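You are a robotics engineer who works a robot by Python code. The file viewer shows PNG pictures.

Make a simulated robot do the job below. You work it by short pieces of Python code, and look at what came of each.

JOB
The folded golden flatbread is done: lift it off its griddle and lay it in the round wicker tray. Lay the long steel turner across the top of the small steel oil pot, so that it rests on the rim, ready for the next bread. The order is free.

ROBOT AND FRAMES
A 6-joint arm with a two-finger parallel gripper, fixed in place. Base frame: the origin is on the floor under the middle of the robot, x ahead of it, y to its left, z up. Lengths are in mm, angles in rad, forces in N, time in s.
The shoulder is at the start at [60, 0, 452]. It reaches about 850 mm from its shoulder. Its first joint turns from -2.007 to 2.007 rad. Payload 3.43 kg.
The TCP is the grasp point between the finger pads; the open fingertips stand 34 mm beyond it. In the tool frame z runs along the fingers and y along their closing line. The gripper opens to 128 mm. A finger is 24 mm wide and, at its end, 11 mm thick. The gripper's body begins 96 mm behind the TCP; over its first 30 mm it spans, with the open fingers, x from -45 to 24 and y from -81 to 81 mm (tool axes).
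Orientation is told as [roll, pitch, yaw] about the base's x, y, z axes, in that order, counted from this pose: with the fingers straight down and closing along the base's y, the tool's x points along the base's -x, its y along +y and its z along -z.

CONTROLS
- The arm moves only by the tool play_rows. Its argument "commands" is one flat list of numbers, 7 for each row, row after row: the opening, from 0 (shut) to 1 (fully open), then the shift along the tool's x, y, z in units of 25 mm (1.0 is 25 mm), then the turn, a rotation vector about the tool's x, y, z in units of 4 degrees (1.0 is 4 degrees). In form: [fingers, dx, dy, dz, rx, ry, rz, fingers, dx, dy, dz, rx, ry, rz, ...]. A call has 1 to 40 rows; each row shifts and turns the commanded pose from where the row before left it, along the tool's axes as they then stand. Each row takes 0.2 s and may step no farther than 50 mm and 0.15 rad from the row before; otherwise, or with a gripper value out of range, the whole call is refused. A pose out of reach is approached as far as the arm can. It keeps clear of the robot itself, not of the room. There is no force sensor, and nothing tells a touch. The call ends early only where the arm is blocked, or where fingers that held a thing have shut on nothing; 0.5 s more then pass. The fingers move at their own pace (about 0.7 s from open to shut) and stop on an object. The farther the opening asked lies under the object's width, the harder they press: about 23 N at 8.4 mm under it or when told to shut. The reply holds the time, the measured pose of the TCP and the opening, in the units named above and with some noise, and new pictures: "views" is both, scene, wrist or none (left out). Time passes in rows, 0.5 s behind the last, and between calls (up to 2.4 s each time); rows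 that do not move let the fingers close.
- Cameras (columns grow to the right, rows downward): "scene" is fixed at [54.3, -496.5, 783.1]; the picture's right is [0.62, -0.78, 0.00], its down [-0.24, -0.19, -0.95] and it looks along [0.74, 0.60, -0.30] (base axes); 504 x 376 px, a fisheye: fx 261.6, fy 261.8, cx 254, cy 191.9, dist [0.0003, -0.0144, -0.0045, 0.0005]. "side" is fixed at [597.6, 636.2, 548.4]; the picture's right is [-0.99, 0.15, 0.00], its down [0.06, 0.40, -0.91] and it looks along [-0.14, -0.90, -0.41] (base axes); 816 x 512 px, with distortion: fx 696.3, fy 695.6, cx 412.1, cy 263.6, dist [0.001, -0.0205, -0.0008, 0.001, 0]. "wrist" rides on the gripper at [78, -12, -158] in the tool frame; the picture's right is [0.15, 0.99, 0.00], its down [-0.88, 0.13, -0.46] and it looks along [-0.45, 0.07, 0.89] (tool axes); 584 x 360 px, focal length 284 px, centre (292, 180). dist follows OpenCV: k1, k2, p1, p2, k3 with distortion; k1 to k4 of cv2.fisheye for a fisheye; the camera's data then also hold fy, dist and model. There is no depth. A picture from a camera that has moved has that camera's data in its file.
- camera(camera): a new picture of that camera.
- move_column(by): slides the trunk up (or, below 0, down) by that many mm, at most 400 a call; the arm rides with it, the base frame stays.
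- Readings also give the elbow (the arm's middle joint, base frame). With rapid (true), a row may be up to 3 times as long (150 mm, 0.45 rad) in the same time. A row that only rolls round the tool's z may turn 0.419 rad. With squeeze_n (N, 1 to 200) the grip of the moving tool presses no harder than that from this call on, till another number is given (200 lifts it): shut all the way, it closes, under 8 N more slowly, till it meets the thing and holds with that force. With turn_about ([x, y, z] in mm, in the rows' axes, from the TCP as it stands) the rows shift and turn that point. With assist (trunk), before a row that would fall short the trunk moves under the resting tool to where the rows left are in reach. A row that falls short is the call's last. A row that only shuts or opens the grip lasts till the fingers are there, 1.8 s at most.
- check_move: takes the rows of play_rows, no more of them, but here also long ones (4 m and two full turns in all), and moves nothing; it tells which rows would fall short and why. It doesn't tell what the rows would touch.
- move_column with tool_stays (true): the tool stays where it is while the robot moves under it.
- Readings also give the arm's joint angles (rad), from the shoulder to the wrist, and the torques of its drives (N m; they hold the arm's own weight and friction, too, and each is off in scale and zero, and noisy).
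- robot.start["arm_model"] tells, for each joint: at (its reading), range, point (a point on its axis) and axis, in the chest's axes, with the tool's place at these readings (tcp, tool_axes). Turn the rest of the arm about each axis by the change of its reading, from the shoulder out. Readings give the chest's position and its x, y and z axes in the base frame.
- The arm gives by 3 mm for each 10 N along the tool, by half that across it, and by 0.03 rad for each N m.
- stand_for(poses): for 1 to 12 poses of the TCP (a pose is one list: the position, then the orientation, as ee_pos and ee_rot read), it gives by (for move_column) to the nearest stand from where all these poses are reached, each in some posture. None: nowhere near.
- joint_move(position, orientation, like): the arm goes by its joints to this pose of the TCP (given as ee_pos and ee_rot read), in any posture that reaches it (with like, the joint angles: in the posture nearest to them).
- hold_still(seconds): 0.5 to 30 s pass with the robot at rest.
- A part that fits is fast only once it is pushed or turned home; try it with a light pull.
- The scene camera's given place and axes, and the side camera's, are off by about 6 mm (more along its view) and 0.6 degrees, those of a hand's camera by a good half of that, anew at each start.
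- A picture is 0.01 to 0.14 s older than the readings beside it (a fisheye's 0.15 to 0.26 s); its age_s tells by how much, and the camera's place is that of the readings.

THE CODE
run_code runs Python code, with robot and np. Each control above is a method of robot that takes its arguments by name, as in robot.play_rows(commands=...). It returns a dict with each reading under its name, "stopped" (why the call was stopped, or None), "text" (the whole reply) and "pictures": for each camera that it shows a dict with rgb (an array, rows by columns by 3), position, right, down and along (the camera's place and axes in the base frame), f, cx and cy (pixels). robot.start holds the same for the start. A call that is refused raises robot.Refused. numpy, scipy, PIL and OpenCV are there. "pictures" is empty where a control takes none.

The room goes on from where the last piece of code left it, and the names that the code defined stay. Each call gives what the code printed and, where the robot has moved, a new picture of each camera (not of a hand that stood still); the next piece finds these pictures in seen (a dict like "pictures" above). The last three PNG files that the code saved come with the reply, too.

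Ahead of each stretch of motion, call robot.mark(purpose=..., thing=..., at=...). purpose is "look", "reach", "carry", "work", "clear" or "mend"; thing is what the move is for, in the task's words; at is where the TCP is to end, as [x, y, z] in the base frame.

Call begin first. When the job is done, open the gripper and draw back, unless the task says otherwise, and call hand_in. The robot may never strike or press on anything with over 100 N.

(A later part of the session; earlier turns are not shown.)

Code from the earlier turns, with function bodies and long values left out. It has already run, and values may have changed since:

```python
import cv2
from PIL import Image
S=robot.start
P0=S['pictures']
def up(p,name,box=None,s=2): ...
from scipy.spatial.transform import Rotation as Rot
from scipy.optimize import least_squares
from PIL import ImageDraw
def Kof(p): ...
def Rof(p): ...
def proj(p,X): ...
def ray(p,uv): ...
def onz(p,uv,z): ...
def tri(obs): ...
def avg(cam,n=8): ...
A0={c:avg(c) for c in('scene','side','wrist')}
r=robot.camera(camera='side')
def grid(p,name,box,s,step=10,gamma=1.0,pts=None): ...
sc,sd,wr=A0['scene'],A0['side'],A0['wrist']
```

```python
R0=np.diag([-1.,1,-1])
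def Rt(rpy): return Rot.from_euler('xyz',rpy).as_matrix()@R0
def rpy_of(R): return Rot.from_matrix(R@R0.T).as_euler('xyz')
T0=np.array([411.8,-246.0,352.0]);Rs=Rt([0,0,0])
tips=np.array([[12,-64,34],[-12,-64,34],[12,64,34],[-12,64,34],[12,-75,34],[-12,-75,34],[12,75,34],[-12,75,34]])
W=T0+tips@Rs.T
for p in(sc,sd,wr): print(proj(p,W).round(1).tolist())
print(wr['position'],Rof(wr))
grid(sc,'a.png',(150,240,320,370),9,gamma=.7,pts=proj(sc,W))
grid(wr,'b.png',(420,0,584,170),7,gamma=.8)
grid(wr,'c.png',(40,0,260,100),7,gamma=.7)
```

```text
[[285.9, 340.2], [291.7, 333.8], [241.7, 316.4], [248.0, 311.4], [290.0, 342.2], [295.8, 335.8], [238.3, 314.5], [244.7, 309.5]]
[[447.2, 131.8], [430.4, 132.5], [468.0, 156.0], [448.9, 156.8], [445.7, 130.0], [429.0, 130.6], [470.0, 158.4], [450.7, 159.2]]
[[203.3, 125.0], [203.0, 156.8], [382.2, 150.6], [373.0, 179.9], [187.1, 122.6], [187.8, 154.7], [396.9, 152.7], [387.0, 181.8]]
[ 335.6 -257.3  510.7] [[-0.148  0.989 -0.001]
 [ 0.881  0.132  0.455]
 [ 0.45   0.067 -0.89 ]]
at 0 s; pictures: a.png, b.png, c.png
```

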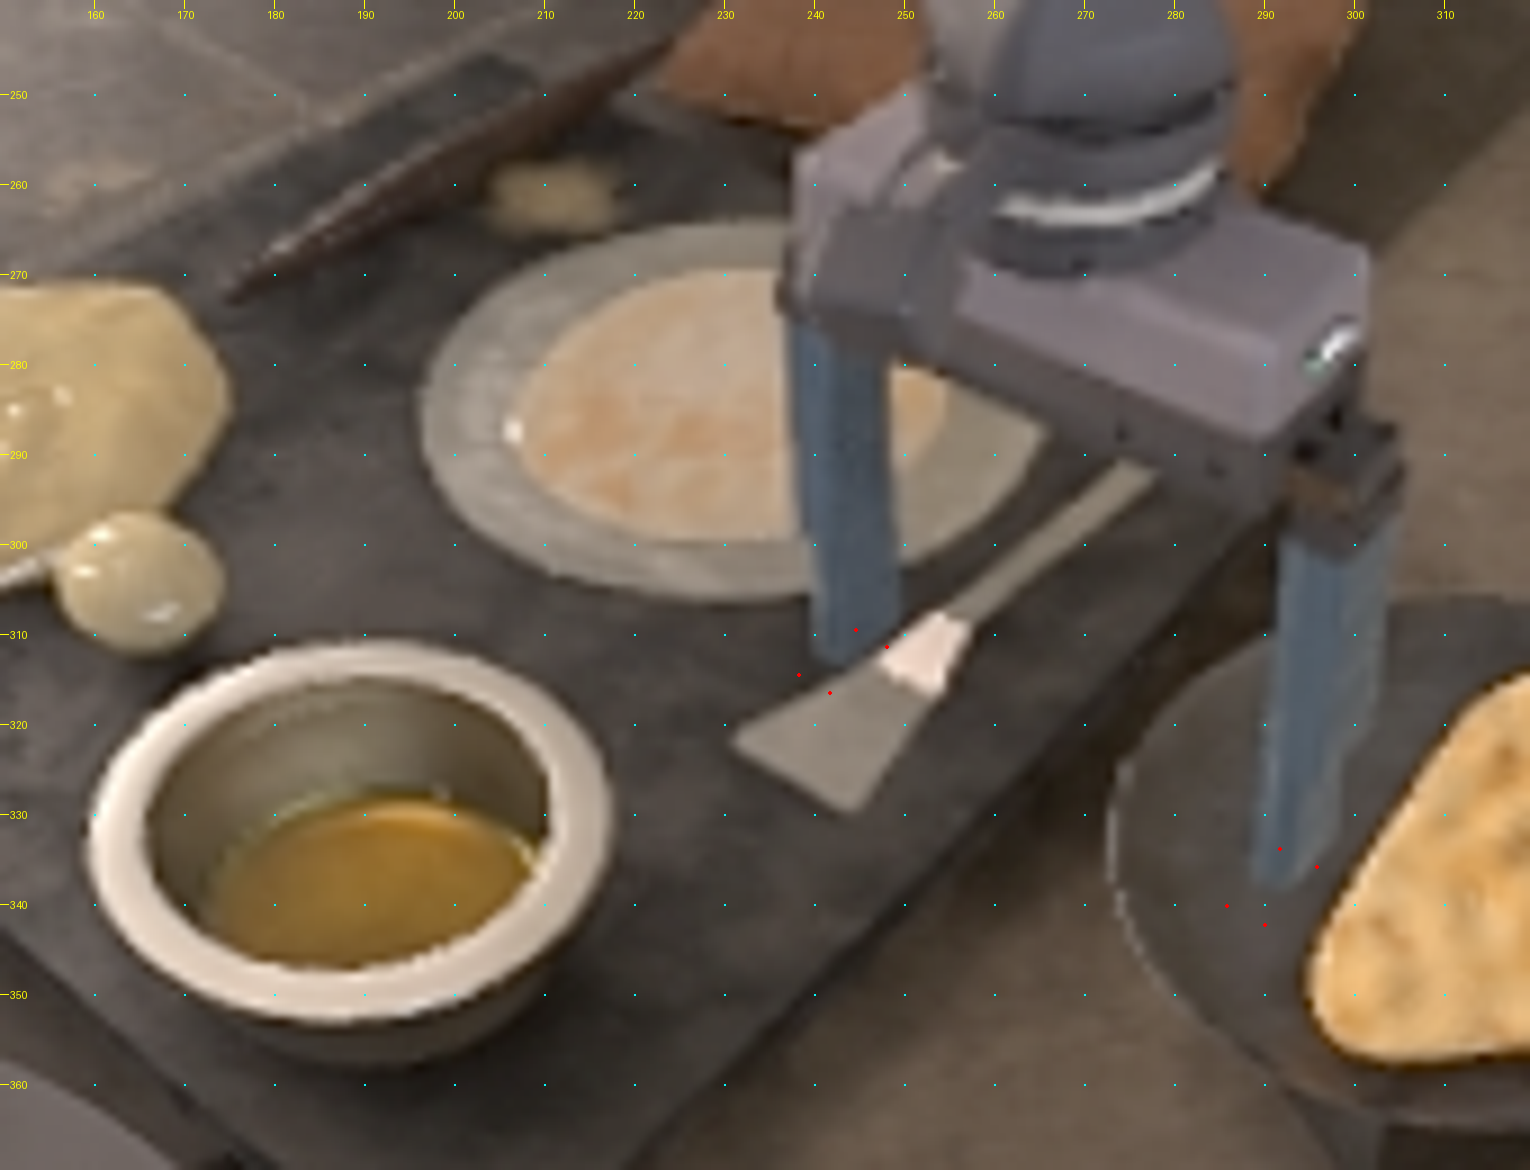

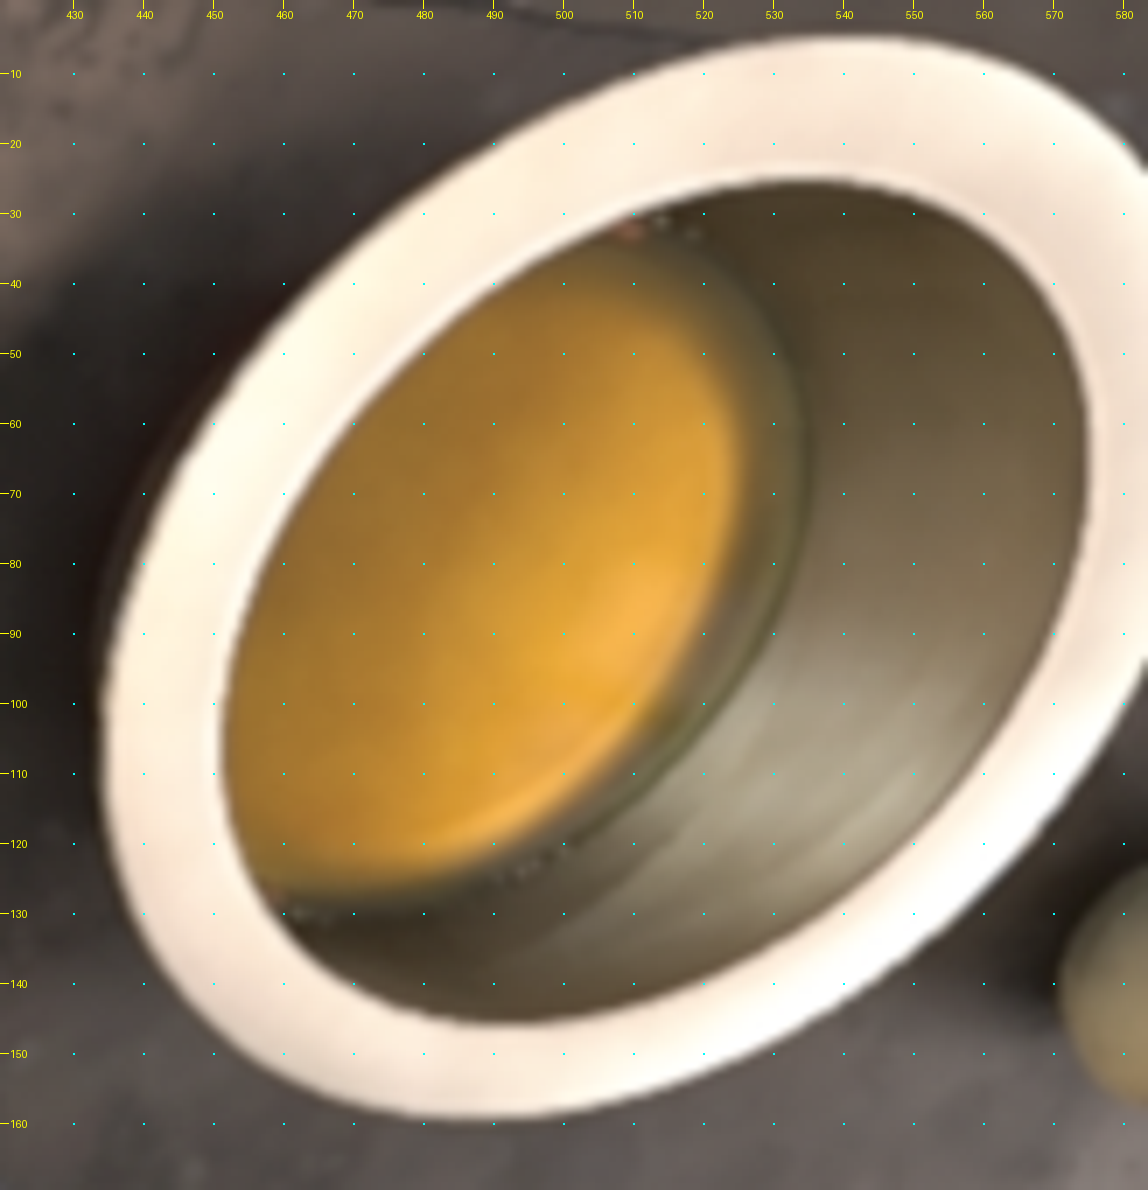

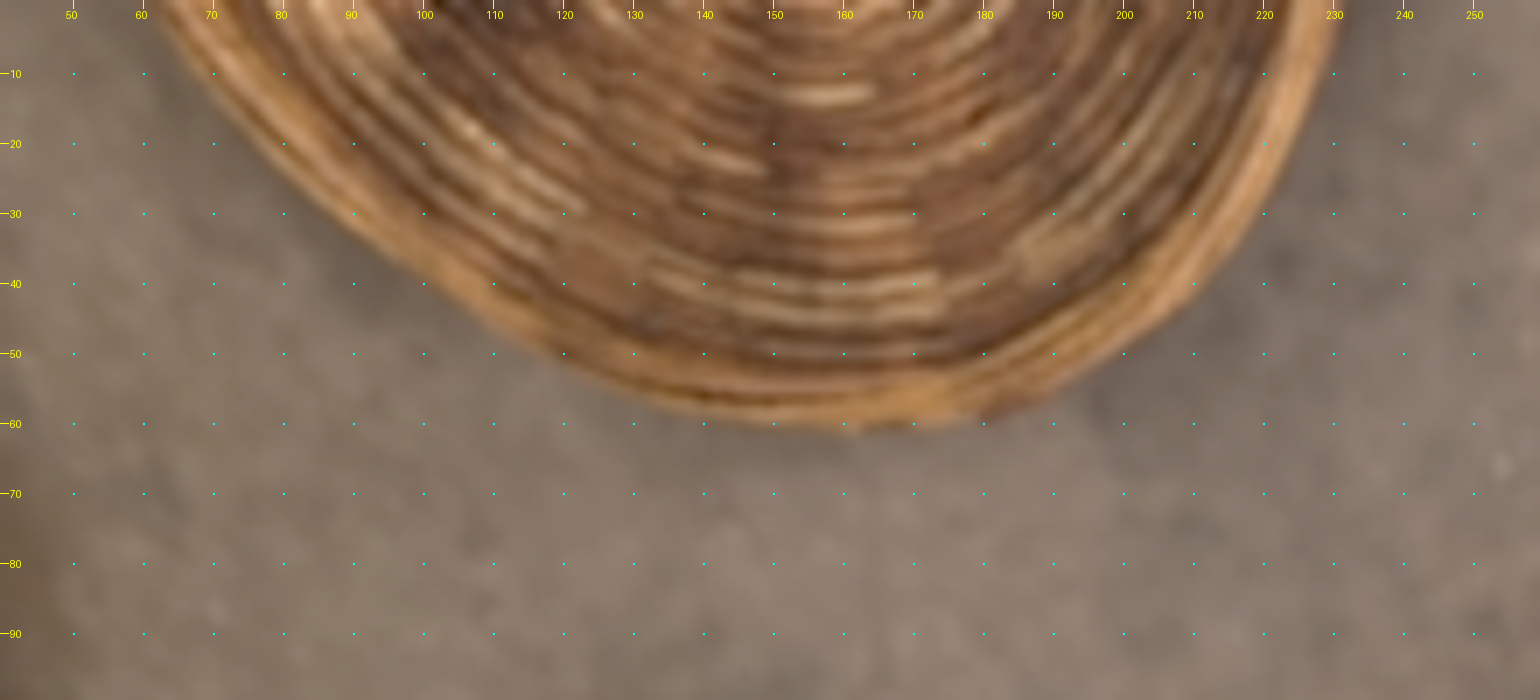

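```python
from scipy.ndimage import map_coordinates, gaussian_filter
def corr(p,c):
    q=dict(p);R=Rof(p);U,_,Vt=np.linalg.svd(R);R=U@Vt
    q['position']=p['position']+np.array(c[:3])@R
    R2=Rot.from_rotvec(c[3:6]).as_matrix()@R
    q['right'],q['down'],q['along']=R2;return q
def px(box,s,pts): return [((x/s+box[0]-.5),(y/s+box[1]-.5)) for x,y in pts]
views={'sc':(sc,'scene'),'sd':(sd,'side'),'w0':(wr,'wrist')}
known=[('sd',W[0],(447.3,132.3),.6),('sd',W[1],(430.6,133),.6),('sd',W[6],(469.8,158.5),.6),('sd',W[7],(450.8,159.3),.6),
 ('sc',W[0],(288.4,337),.8),('sc',W[4],(292.3,338.7),.8),('sc',W[5],(298,332.5),1.),('sc',W[6],(239.6,312),.8),('sc',W[2],(243,313.7),.8),
 ('w0',W[0],(206,121.5),1.),('w0',W[1],(206,153.5),1.),('w0',W[2],(386.5,147),1.),('w0',W[3],(377.3,176),1.)]
pts={'bt+':[('sc',(230.5,322)),('sd',(376.5,432))],'bt-':[('sc',(244.3,329.8)),('sd',(371,398.7))],
'br+':[('sc',(246.8,313)),('sd',(310,429.4)),('w0',(401.3,211.5))],'br-':[('sc',(254,317)),('sd',(309,411)),('w0',(383,209.5))],
'n+':[('sc',(253.8,307.3)),('sd',(278.5,420.5)),('w0',(392,229.5))],'n-':[('sc',(257.7,309.2)),('sd',(278,411.3)),('w0',(383,228.5))],
's1':[('sd',(309,256.7)),('w0',(213,205.5)),('sc',(327.5,339.8))],
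's2':[('sd',(273,283.8)),('w0',(264,236.3))],'s3':[('sd',(299.5,283.5)),('w0',(267,218.7))],
's4':[('sd',(346,269.3)),('w0',(249.5,181.3)),('sc',(305.5,344))],'s5':[('sd',(343.5,272.3)),('w0',(256.5,185)),('sc',(302.5,342))],
's6':[('sd',(355.5,256.3)),('w0',(218,166.7))],'s7':[('sd',(276.7,268.9)),('w0',(237,232.7))],'s8':[('sd',(351,260.7)),('w0',(231,173.5))],'s9':[('sd',(326.5,271.5)),('w0',(240.7,187.5))],
'f1':[('sc',(302,374.5)),('sd',(370,333)),('w0',(248,133.3))]}
zfix={'f1':(0,1.)}
circ={'pot':([355,40,140,100],{
 'sd':px((405,225),5,[(215,765),(250,673),(340,605),(450,571),(605,556),(780,574),(930,624),(1050,698),(1115,785),(1133,860),(1110,945),(1020,1018),(880,1066),(745,1075),(560,1052),(400,997),(290,923),(232,840)]),
 'w0':px((420,0),7,[(101,730),(120,600),(190,442),(290,310),(430,185),(600,88),(760,42),(860,35),(1000,63),(1100,125),(1100,750),(1000,875),(850,997),(680,1080),(490,1120),(330,1098),(200,1015),(125,895)]),
 'sc':px((150,240),9,[(87,845),(110,765),(180,693),(280,650),(370,640),(480,659),(570,720),(612,820),(580,915),(500,983),(410,1015),(335,1023),(220,1000),(125,935)])}),
 'grid':([600,-300,110,140],{
 'sd':px((190,220),7,[(139,420),(170,340),(270,258),(400,199),(600,146),(750,125),(900,117),(1100,135),(1250,177),(1380,248),(1440,315),(1453,365),(1420,450),(1300,548),(1130,615),(930,660),(720,673),(520,657),(320,606),(190,522)]),
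 'w0':px((160,110),6,[(300,192),(400,167),(490,158),(620,173),(740,213),(850,283),(940,370),(1000,470),(1025,580),(1012,690),(975,775)]),
 'sc':px((220,280),10,[(529,545),(545,450),(600,372),(690,310),(860,266),(940,260),(1080,282),(1200,334),(1290,415),(1345,520),(1348,620),(1300,725),(1200,805),(1080,848),(960,858),(840,845),(720,800),(620,730),(550,635)])}),
 'tray':([280,-450,45,130],{
 'sd':px((405,225),5,[(70,205),(110,140),(200,93),(300,72),(410,65),(540,78),(680,118),(770,175),(804,240),(770,308),(680,358),(580,382),(480,388),(330,372),(200,331),(110,275)]),
 'w0':px((40,0),7,[(162,10),(215,100),(300,193),(420,282),(520,352),(620,399),(740,423),(860,432),(980,421),(1080,383),(1190,303),(1260,205),(1315,100),(1340,15)])})}
def bundle(verbose=True):
    names=list(pts);cn=list(circ);cams=['scene','side','wrist']
    wv=[v for v in views if views[v][1]=='wrist']
    x0=np.r_[np.zeros(18),np.concatenate([tri([(views[v][0],uv) for v,uv in pts[n]])[0] for n in names]),np.concatenate([circ[n][0] for n in cn]),np.zeros(6*len(wv))]
    def unpack(x):
        C={c:x[6*i:6*i+6]*np.r_[1,1,1,.001,.001,.001] for i,c in enumerate(cams)}
        Pn={n:x[18+3*i:21+3*i] for i,n in enumerate(names)};o=18+3*len(names)
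        Cn={n:x[o+4*i:o+4*i+4] for i,n in enumerate(cn)};o+=4*len(cn)
        E={v:x[o+6*i:o+6*i+6]*np.r_[1,1,1,.001,.001,.001] for i,v in enumerate(wv)}
        V={v:corr(p,C[c]+E.get(v,0)) for v,(p,c) in views.items()}
        return C,Pn,Cn,E,V
    def res(x,lab=False):
        C,Pn,Cn,E,V=unpack(x);r=[]
        for c in cams:
            k=.6 if c=='wrist' else 1
            r.append(('prior'+c,C[c]/(k*np.r_[4,4,7,.007,.007,.007])))
        for v in wv: r.append(('e'+v,E[v]/np.r_[.4,.4,.4,.001,.001,.001]))
        for v,X,uv,s in known: r.append(('k'+v,(proj(V[v],X)[0]-uv)/s))
        for n in names:
            for v,uv in pts[n]: r.append((n+v,(proj(V[v],Pn[n])[0]-uv)/.6))
            if n in zfix: r.append((n+'z',np.array([(Pn[n][2]-zfix[n][0])/zfix[n][1]])))
        for n in cn:
            c=Cn[n]
            for v,uv in circ[n][1].items():
                uv=np.array(uv);X=onz(V[v],uv,c[2]);a=np.arctan2(X[:,1]-c[1],X[:,0]-c[0])
                f=lambda a:proj(V[v],np.c_[c[0]+c[3]*np.cos(a),c[1]+c[3]*np.sin(a),np.full(len(a),c[2])])
                q=f(a);t=f(a+.001)-q;t/=np.linalg.norm(t,axis=1,keepdims=True)
                d=uv-q;r.append((n+v,(d[:,0]*t[:,1]-d[:,1]*t[:,0])/(2.5 if n=='tray' else 1.)))
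        return r if lab else np.concatenate([a for _,a in r])
    s=least_squares(res,x0,loss='soft_l1',f_scale=1.5,max_nfev=40)
    cov=np.linalg.inv(s.jac.T@s.jac);sdv=np.sqrt(np.diag(cov))
    C,Pn,Cn,E,V=unpack(s.x)
    if verbose:
        print(C)
        for i,n in enumerate(names):print(n,Pn[n].round(1),sdv[18+3*i:21+3*i].round(1))
        print(Cn)
        print([(l,round(float(np.abs(a).max()),1)) for l,a in res(s.x,True) if np.abs(a).max()>1.2])
    return C,Pn,Cn,V
C,Pn,Cn,V=bundle()
```

```text
{'scene': array([-2.33 ,  2.524, -1.855,  0.005, -0.005, -0.015]), 'side': array([ 2.491, -0.314,  1.996,  0.   ,  0.001,  0.01 ]), 'wrist': array([-2.177,  1.355,  0.654,  0.005,  0.002, -0.003])}
bt+ [535.2   3.6  56.9] [1.4 2.5 2. ]
bt- [535.2 -61.3  56.5] [1.4 2.3 1.8]
br+ [608.4 -10.5  57.3] [1.5 1.8 1.4]
br- [609.  -46.   56.7] [1.5 1.7 1.4]
n+ [643.3 -19.7  66.6] [1.6 1.7 1.4]
n- [644.2 -37.5  66.2] [1.5 1.7 1.4]
s1 [ 601.  -349.2  122.3] [1.3 1.5 1.4]
s2 [ 652.4 -262.5  120.9] [1.4 1.4 1.3]
s3 [ 615.8 -261.2  119.8] [1.3 1.3 1.3]
s4 [ 548.4 -294.9  122.6] [1.1 1.2 1.3]
s5 [ 552.6 -283.4  123.3] [1.1 1.2 1.2]
s6 [ 530.8 -344.   121.1] [1.1 1.3 1.4]
s7 [ 648.7 -308.4  123.2] [1.4 1.4 1.4]
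s8 [ 538.8 -323.9  122.9] [1.1 1.3 1.3]
s9 [ 574.6 -309.2  113. ] [2.2 1.5 1.7]
f1 [ 513.7 -316.9    0.3] [1.4 1.4 0.9]
{'pot': array([363.778,  32.104, 127.298,  97.177]), 'grid': array([ 608.239, -292.87 ,  123.723,  133.601]), 'tray': array([ 275.973, -480.766,   26.723,  133.871])}
[('priorscene', 2.1), ('priorside', 1.4), ('priorwrist', 1.2), ('br+w0', 1.3), ('s1sc', 1.7), ('s9sd', 2.2), ('s9w0', 7.2)]
at 0 s; pictures: none, as the robot has not moved
```

```python
del pts['s9']
C,Pn,Cn,V=bundle(False);print(Cn)
def ortho(p,z,xr,yr,s=3,gamma=.7,step=20):
    # picture: right = +x, up = +y
    xs=np.arange(xr[0],xr[1],1/s);ys=np.arange(yr[1],yr[0],-1/s)
    X,Y=np.meshgrid(xs,ys);uv=proj(p,np.c_[X.ravel(),Y.ravel(),np.full(X.size,z)]).astype(np.float32)
    im=cv2.remap(p['rgb'],uv[:,0].reshape(X.shape),uv[:,1].reshape(X.shape),cv2.INTER_CUBIC)
    im=Image.fromarray((255*(im/255.)**gamma).astype(np.uint8));d=ImageDraw.Draw(im)
    for x in range(int(np.ceil(xr[0]/step)*step),int(xr[1]),step):
        d.text(((x-xr[0])*s-8,2),str(x),fill='yellow')
        for y in range(int(np.ceil(yr[0]/step)*step),int(yr[1]),step):
            u,v=(x-xr[0])*s,(yr[1]-y)*s;d.ellipse([u-1,v-1,u+1,v+1],fill='cyan')
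    for y in range(int(np.ceil(yr[0]/step)*step),int(yr[1]),step): d.text((2,(yr[1]-y)*s-5),str(y),fill='yellow')
    return im
def cat(ims,name,vert=False):
    a=np.concatenate([np.array(i) for i in ims],0 if vert else 1);Image.fromarray(a).save(name)
cat([ortho(V[v],120,(460,760),(-440,-140),2) for v in('sc','sd','w0')],'a.png')
def breadmask(p,seed):
    a=p['rgb'].astype(float);a=cv2.resize(a,None,fx=4,fy=4,interpolation=cv2.INTER_CUBIC)
    m=((a[...,0]>135)&(a[...,0]-a[...,2]>50)).astype(np.uint8)
    m=cv2.morphologyEx(m,cv2.MORPH_OPEN,np.ones((7,7)))
    cs,_=cv2.findContours(m,cv2.RETR_EXTERNAL,cv2.CHAIN_APPROX_NONE)
    c=[c for c in cs if cv2.pointPolygonTest(c,(seed[0]*4.,seed[1]*4.),False)>0][0]
    return (c.reshape(-1,2)+.5)/4-.5
bo={v:onz(V[v],breadmask(V[v],s),119) for v,s in(('sc',(320,335)),('sd',(300,265)),('w0',(230,200)))}
im=Image.new('RGB',(1200,1000),'white');d=ImageDraw.Draw(im)
for v,c in zip(bo,('red','green','blue')):
    for X in bo[v]: d.point(((X[0]-480)*5,(-220-X[1])*5),fill=c)
for x in range(480,720,20):
    d.text(((x-480)*5,0),str(x),fill='black')
    for y in range(-420,-220,20): d.ellipse([(x-480)*5-1,(-220-y)*5-1,(x-480)*5+1,(-220-y)*5+1],fill='black'); d.text((0,(-220-y)*5),str(y),fill='black')
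im.save('b.png')
for v in('sc','sd'):
    B=bo[v][:,:2];M=cv2.moments(B.astype(np.float32));print(v,'centroid',M['m10']/M['m00'],M['m01']/M['m00'],M['m00'])
    print([(a,round(np.ptp(B@[np.cos(np.radians(a)),np.sin(np.radians(a))]))) for a in range(0,180,10)])
cat([ortho(V[v],60,(500,860),(-110,50),4) for v in('sc','sd')],'c.png',True)
```

```text
{'pot': array([363.794,  32.223, 127.293,  97.193]), 'grid': array([ 608.284, -292.92 ,  123.707,  133.678]), 'tray': array([ 275.984, -480.51 ,   26.843,  133.74 ])}
sc centroid 610.2045524229693 -319.40624408234714 21232.02482435247
[(0, 202), (10, 202), (20, 199), (30, 191), (40, 180), (50, 173), (60, 167), (70, 158), (80, 148), (90, 138), (100, 136), (110, 145), (120, 161), (130, 176), (140, 190), (150, 199), (160, 203), (170, 203)]
sd centroid 608.872054739242 -321.8327179206845 23150.195572968572
[(0, 202), (10, 201), (20, 200), (30, 194), (40, 187), (50, 180), (60, 176), (70, 169), (80, 158), (90, 149), (100, 148), (110, 155), (120, 168), (130, 182), (140, 193), (150, 201), (160, 206), (170, 205)]
at 0 s; pictures: a.png, b.png, c.png
```

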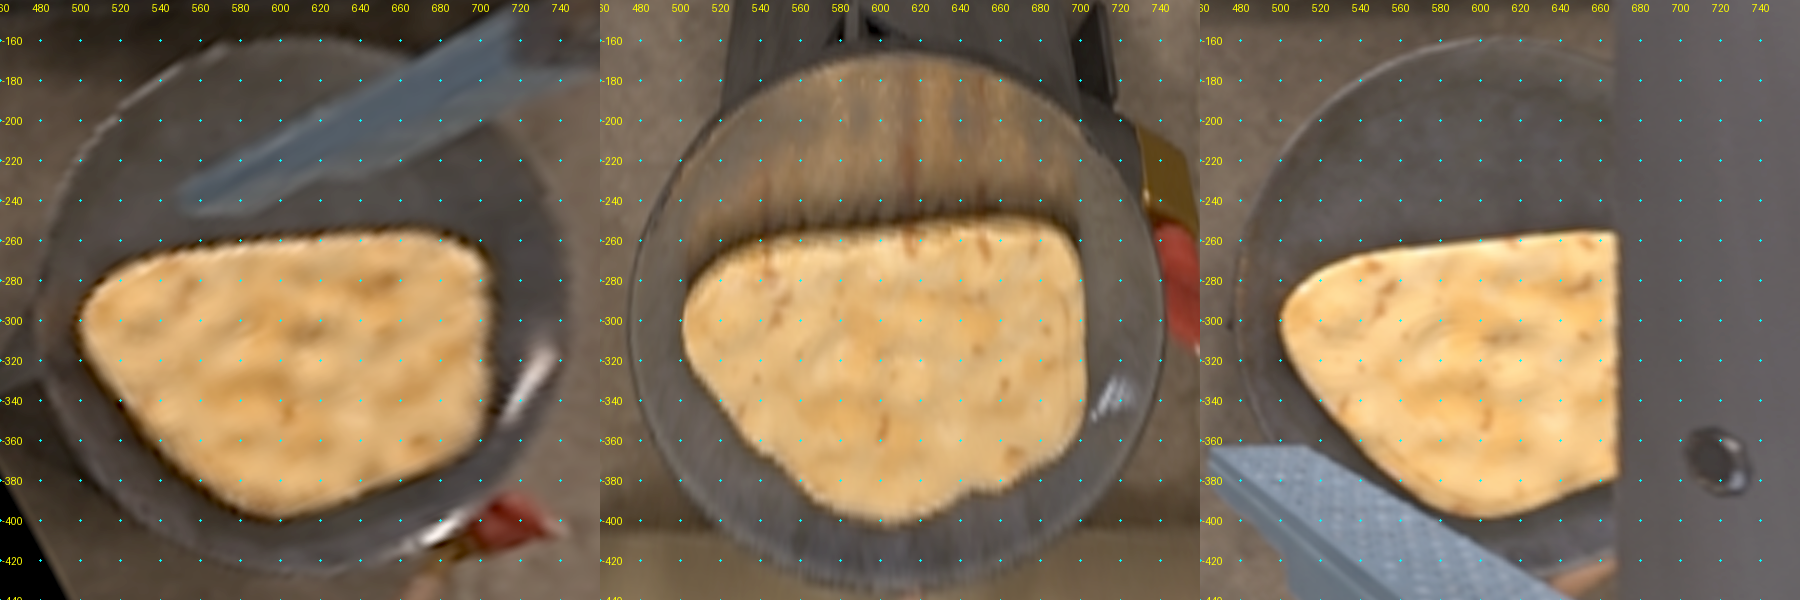

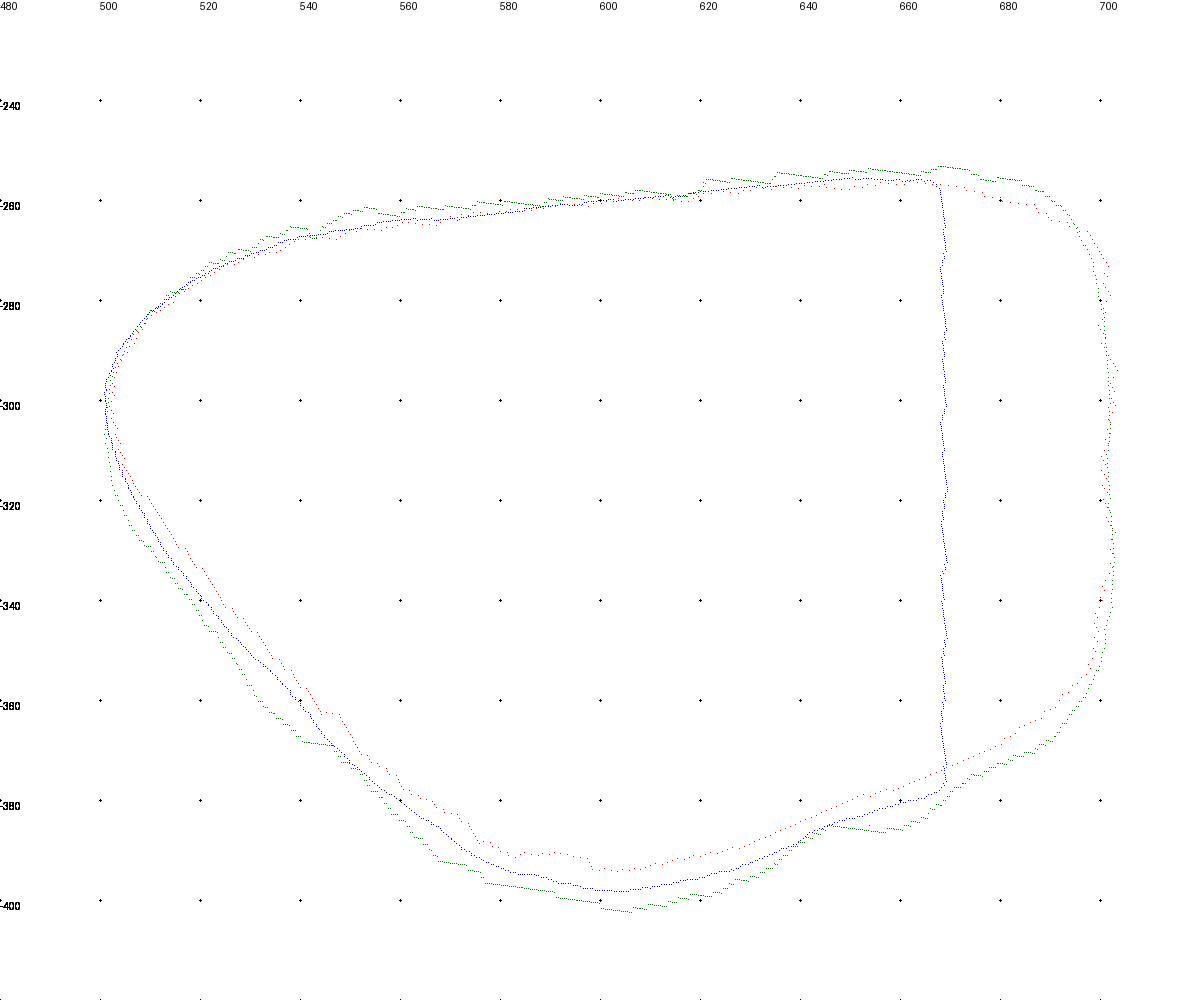

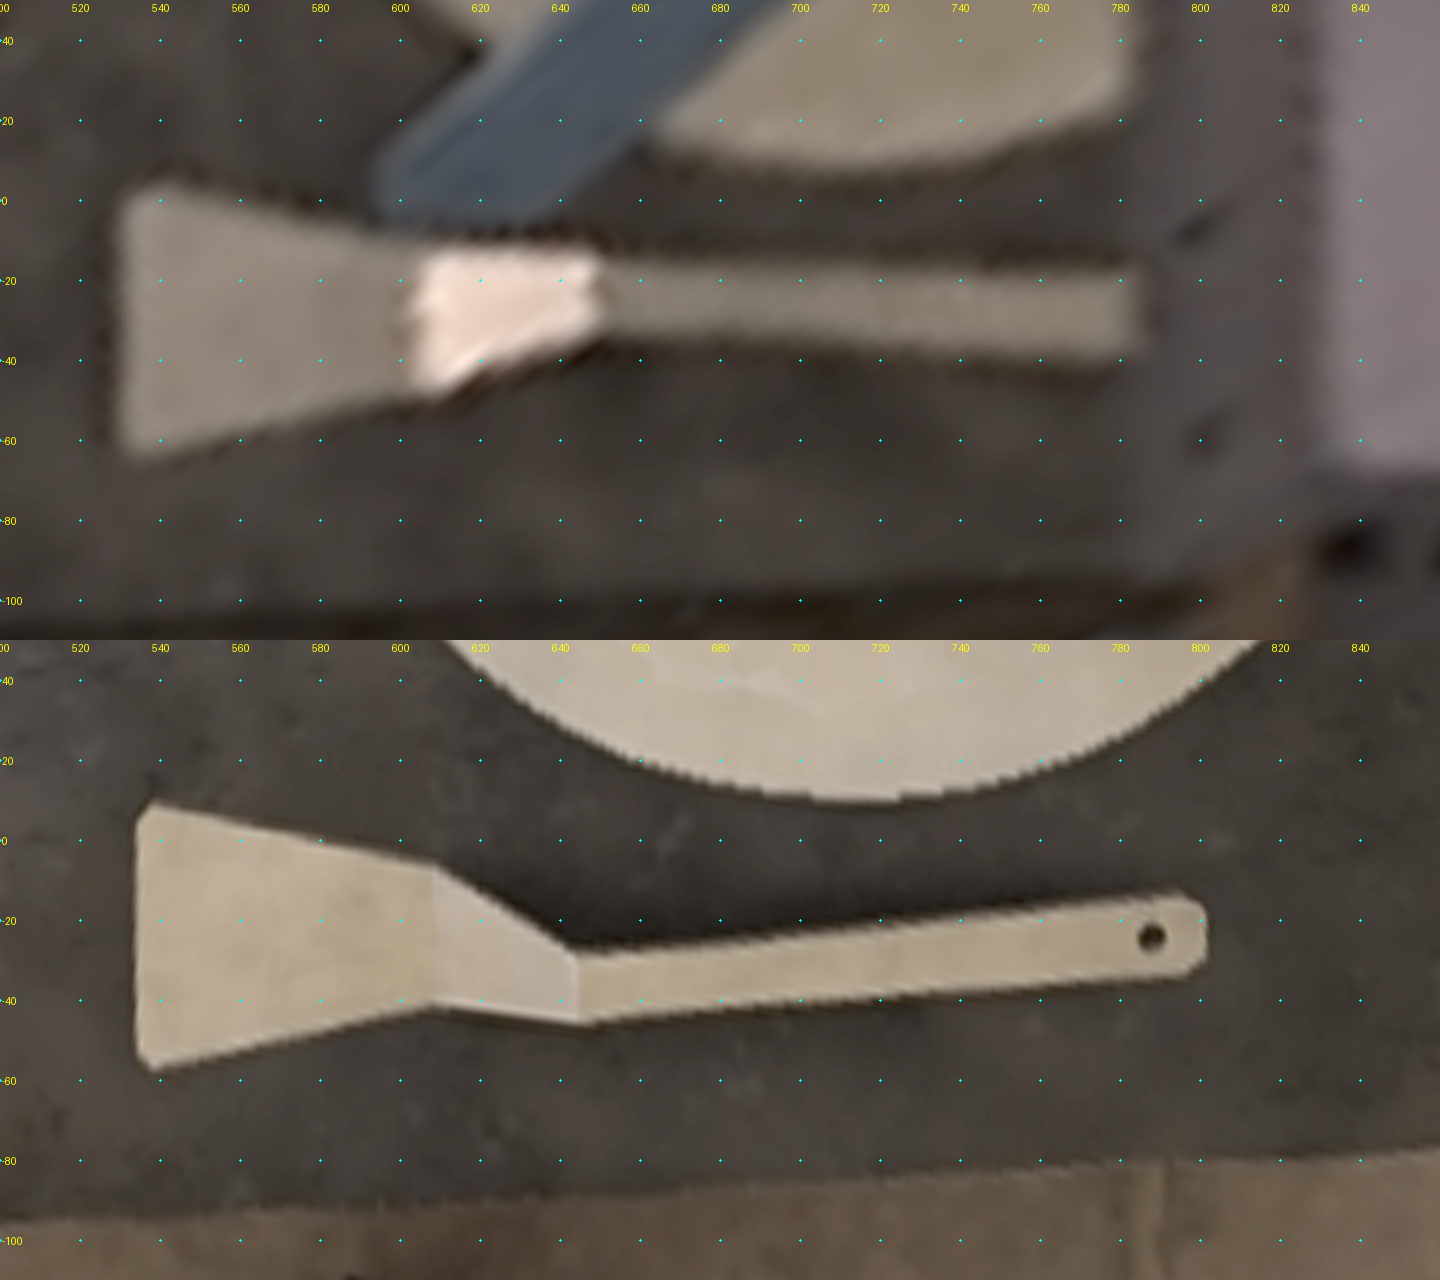

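```python
from scipy.spatial.transform import Slerp
from scipy.interpolate import CubicSpline, PchipInterpolator
print('wall',onz(V['sd'],[(410,239),(640,227),(195,250)],0))
print('tray centre',[onz(V['sd'],[(490.5,277.5)],z) for z in(2,5,8)])
cmd={'p':T0.copy(),'R':Rt([0,0,0]),'g':1.0}
def mkrows(poses,start=None):
    s=start or cmd;p,R=s['p'].copy(),s['R'].copy();rows=[]
    for q,Q,g in poses:
        d=R.T@(q-p)/25;rv=np.degrees(Rot.from_matrix(R.T@Q).as_rotvec())/4
        rows+= [float(np.clip(g,0,1)),*map(float,d),*map(float,rv)];p,R=q,Q
    return rows
def path(wps,n,start=None,ease=True):
    # wps: (pos,rpy,grip); smooth curve from the commanded pose through them
    s=start or cmd
    Z=np.array([np.r_[s['p'],rpy_of(s['R']),s['g']]]+[np.r_[a,b,c] for a,b,c in wps])
    L=np.r_[0,np.cumsum(np.linalg.norm(np.diff(Z[:,:3],axis=0),axis=1)+150*np.linalg.norm(np.diff(Z[:,3:6],axis=0),axis=1)+1e-3)]
    f=PchipInterpolator(L/L[-1],Z);t=np.arange(1,n+1)/n
    if ease:t=.5-.5*np.cos(np.pi*t)
    return [(z[:3],Rt(z[3:6]),z[6]) for z in f(t)]
log=[]
def play(poses,**k):
    r=robot.play_rows(commands=mkrows(poses),**k)
    cmd['p'],cmd['R'],cmd['g']=np.array(poses[-1][0]),poses[-1][1],poses[-1][2]
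    log.append(r);print(r['text']);print('stopped',r['stopped'],'cmd',cmd['p'],rpy_of(cmd['R']));return r
def hold(g,n=1): return [(cmd['p'].copy(),cmd['R'].copy(),g)]*n
rad=np.radians
for th in(22,25,28,30):
    rp=[0,-rad(th),rad(11)];R=Rt(rp)
    p=np.array([667,-313,113.])-R@[12,0,34]
    print(th,p,robot.check_move(commands=mkrows(path([(p,rp,1)],14)))['text'])
    print(robot.stand_for(poses=[list(map(float,np.r_[p,rp]))])['text'])
```

```text
wall [[ 393.075 -697.085    0.   ]
 [-117.31  -700.835    0.   ]
 [ 827.891 -694.519    0.   ]]
tray centre [array([[ 274.667, -487.236,    2.   ]]), array([[ 276.426, -481.068,    5.   ]]), array([[ 278.185, -474.9  ,    8.   ]])]
22 [ 665.419 -313.307  149.02 ] would fall short: row 13 (row 13: the arm is stretched; short by 12.0 mm and 0.017 rad; no clear posture reaches the last pose from here; it does with the tool turned by [-0.14, -0.209, -0.07] rad about the base axes; with assist the robot looks for a place from which the rows are in reach)
by: None
25 [ 663.571 -313.667  148.886] every row is in reach
by: None
28 [ 661.732 -314.024  148.654] every row is in reach
by: None
30 [ 660.514 -314.261  148.445] every row is in reach
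by: None
at 0 s; pictures: scene, wrist, side
```

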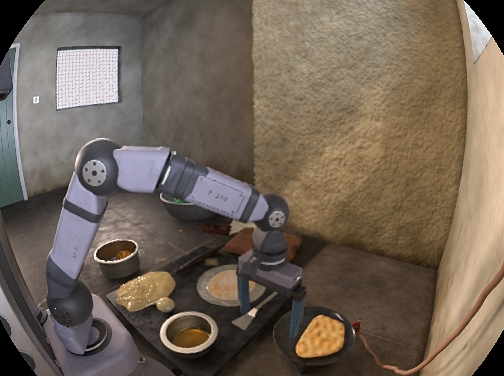

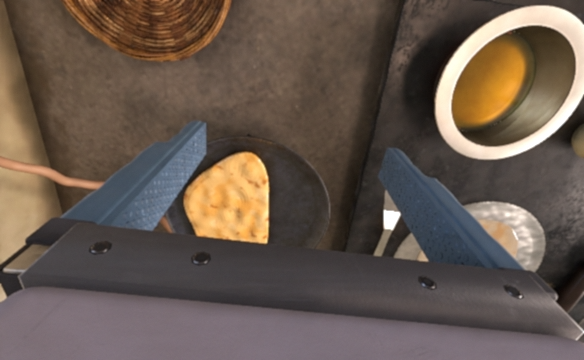

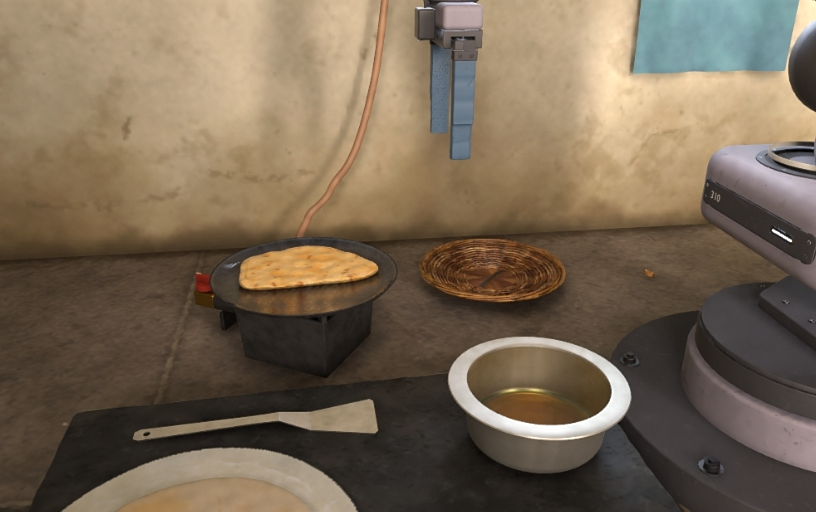

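```python
robot.mark(purpose='reach',thing='folded golden flatbread',at=[661,-314,149])
r=play(path([([605,-316,235],[0,-rad(24),rad(9)],1)],12))
A1={c:avg(c) for c in('scene','side','wrist')}
views['w1']=(A1['wrist'],'wrist')
w1=corr(A1['wrist'],C['wrist'])
grid(w1,'a.png',(130,0,480,270),4.5,gamma=.9,pts=proj(w1,[Pn[n] for n in Pn if n[0]=='s']))
cat([ortho(w1,119,(460,760),(-440,-140),4,gamma=.9)],'b.png')
def tipsW(p,R,gap): 
    h=gap/2;return p+np.array([[12,-h,34],[-12,-h,34],[12,h,34],[-12,h,34],[12,-h-11,34],[-12,-h-11,34],[12,h+11,34],[-12,h+11,34]])@R.T
W1=tipsW(np.array(r['ee_pos']),Rt(r['ee_rot']),128)
s1=corr(A1['side'],C['side'])
grid(s1,'c.png',(200,150,410,330),7,gamma=.8,pts=proj(s1,W1))
print({n:proj(w1,Pn[n])[0] for n in Pn if n[0]=='s'})
```

```text
clock: 2.8
ee_pos: [605.1, -315.3, 236.2]
ee_rot: [0.002, -0.415, 0.154]
finger_gap: 128.0
joint angles: [0.642, 1.025, 0.0, 1.037, 0.408, 0.826, -1.037]
joint torques: [1.0, -15.55, 0.69, -9.64, 0.37, -0.33, -0.05]
elbow: [279.3, -163.8, 579.1]
joints allow a turn about the tool's z of: [4.014, -1.92]
trunk travel left (down, up): [-132.0, 858.0]
chest position: [-0.2, 0.3, 453.1]
chest axes: [[1.0, 0.0, 0.0], [0.0, 1.0, 0.0], [0.0, 0.0, 1.0]]
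stopped None cmd [ 605. -316.  235.] [-0.    -0.419  0.157]
{'s1': array([266.297,  58.344]), 's2': array([337.457, 128.323]), 's3': array([354.448,  99.499]), 's4': array([353.97 ,  15.106]), 's5': array([365.55 ,  26.305]), 's6': array([297.217, -37.914]), 's7': array([296.016, 115.321]), 's8': array([321.551, -12.901])}
at 3 s; pictures: scene, wrist, side, a.png, b.png, c.png
```

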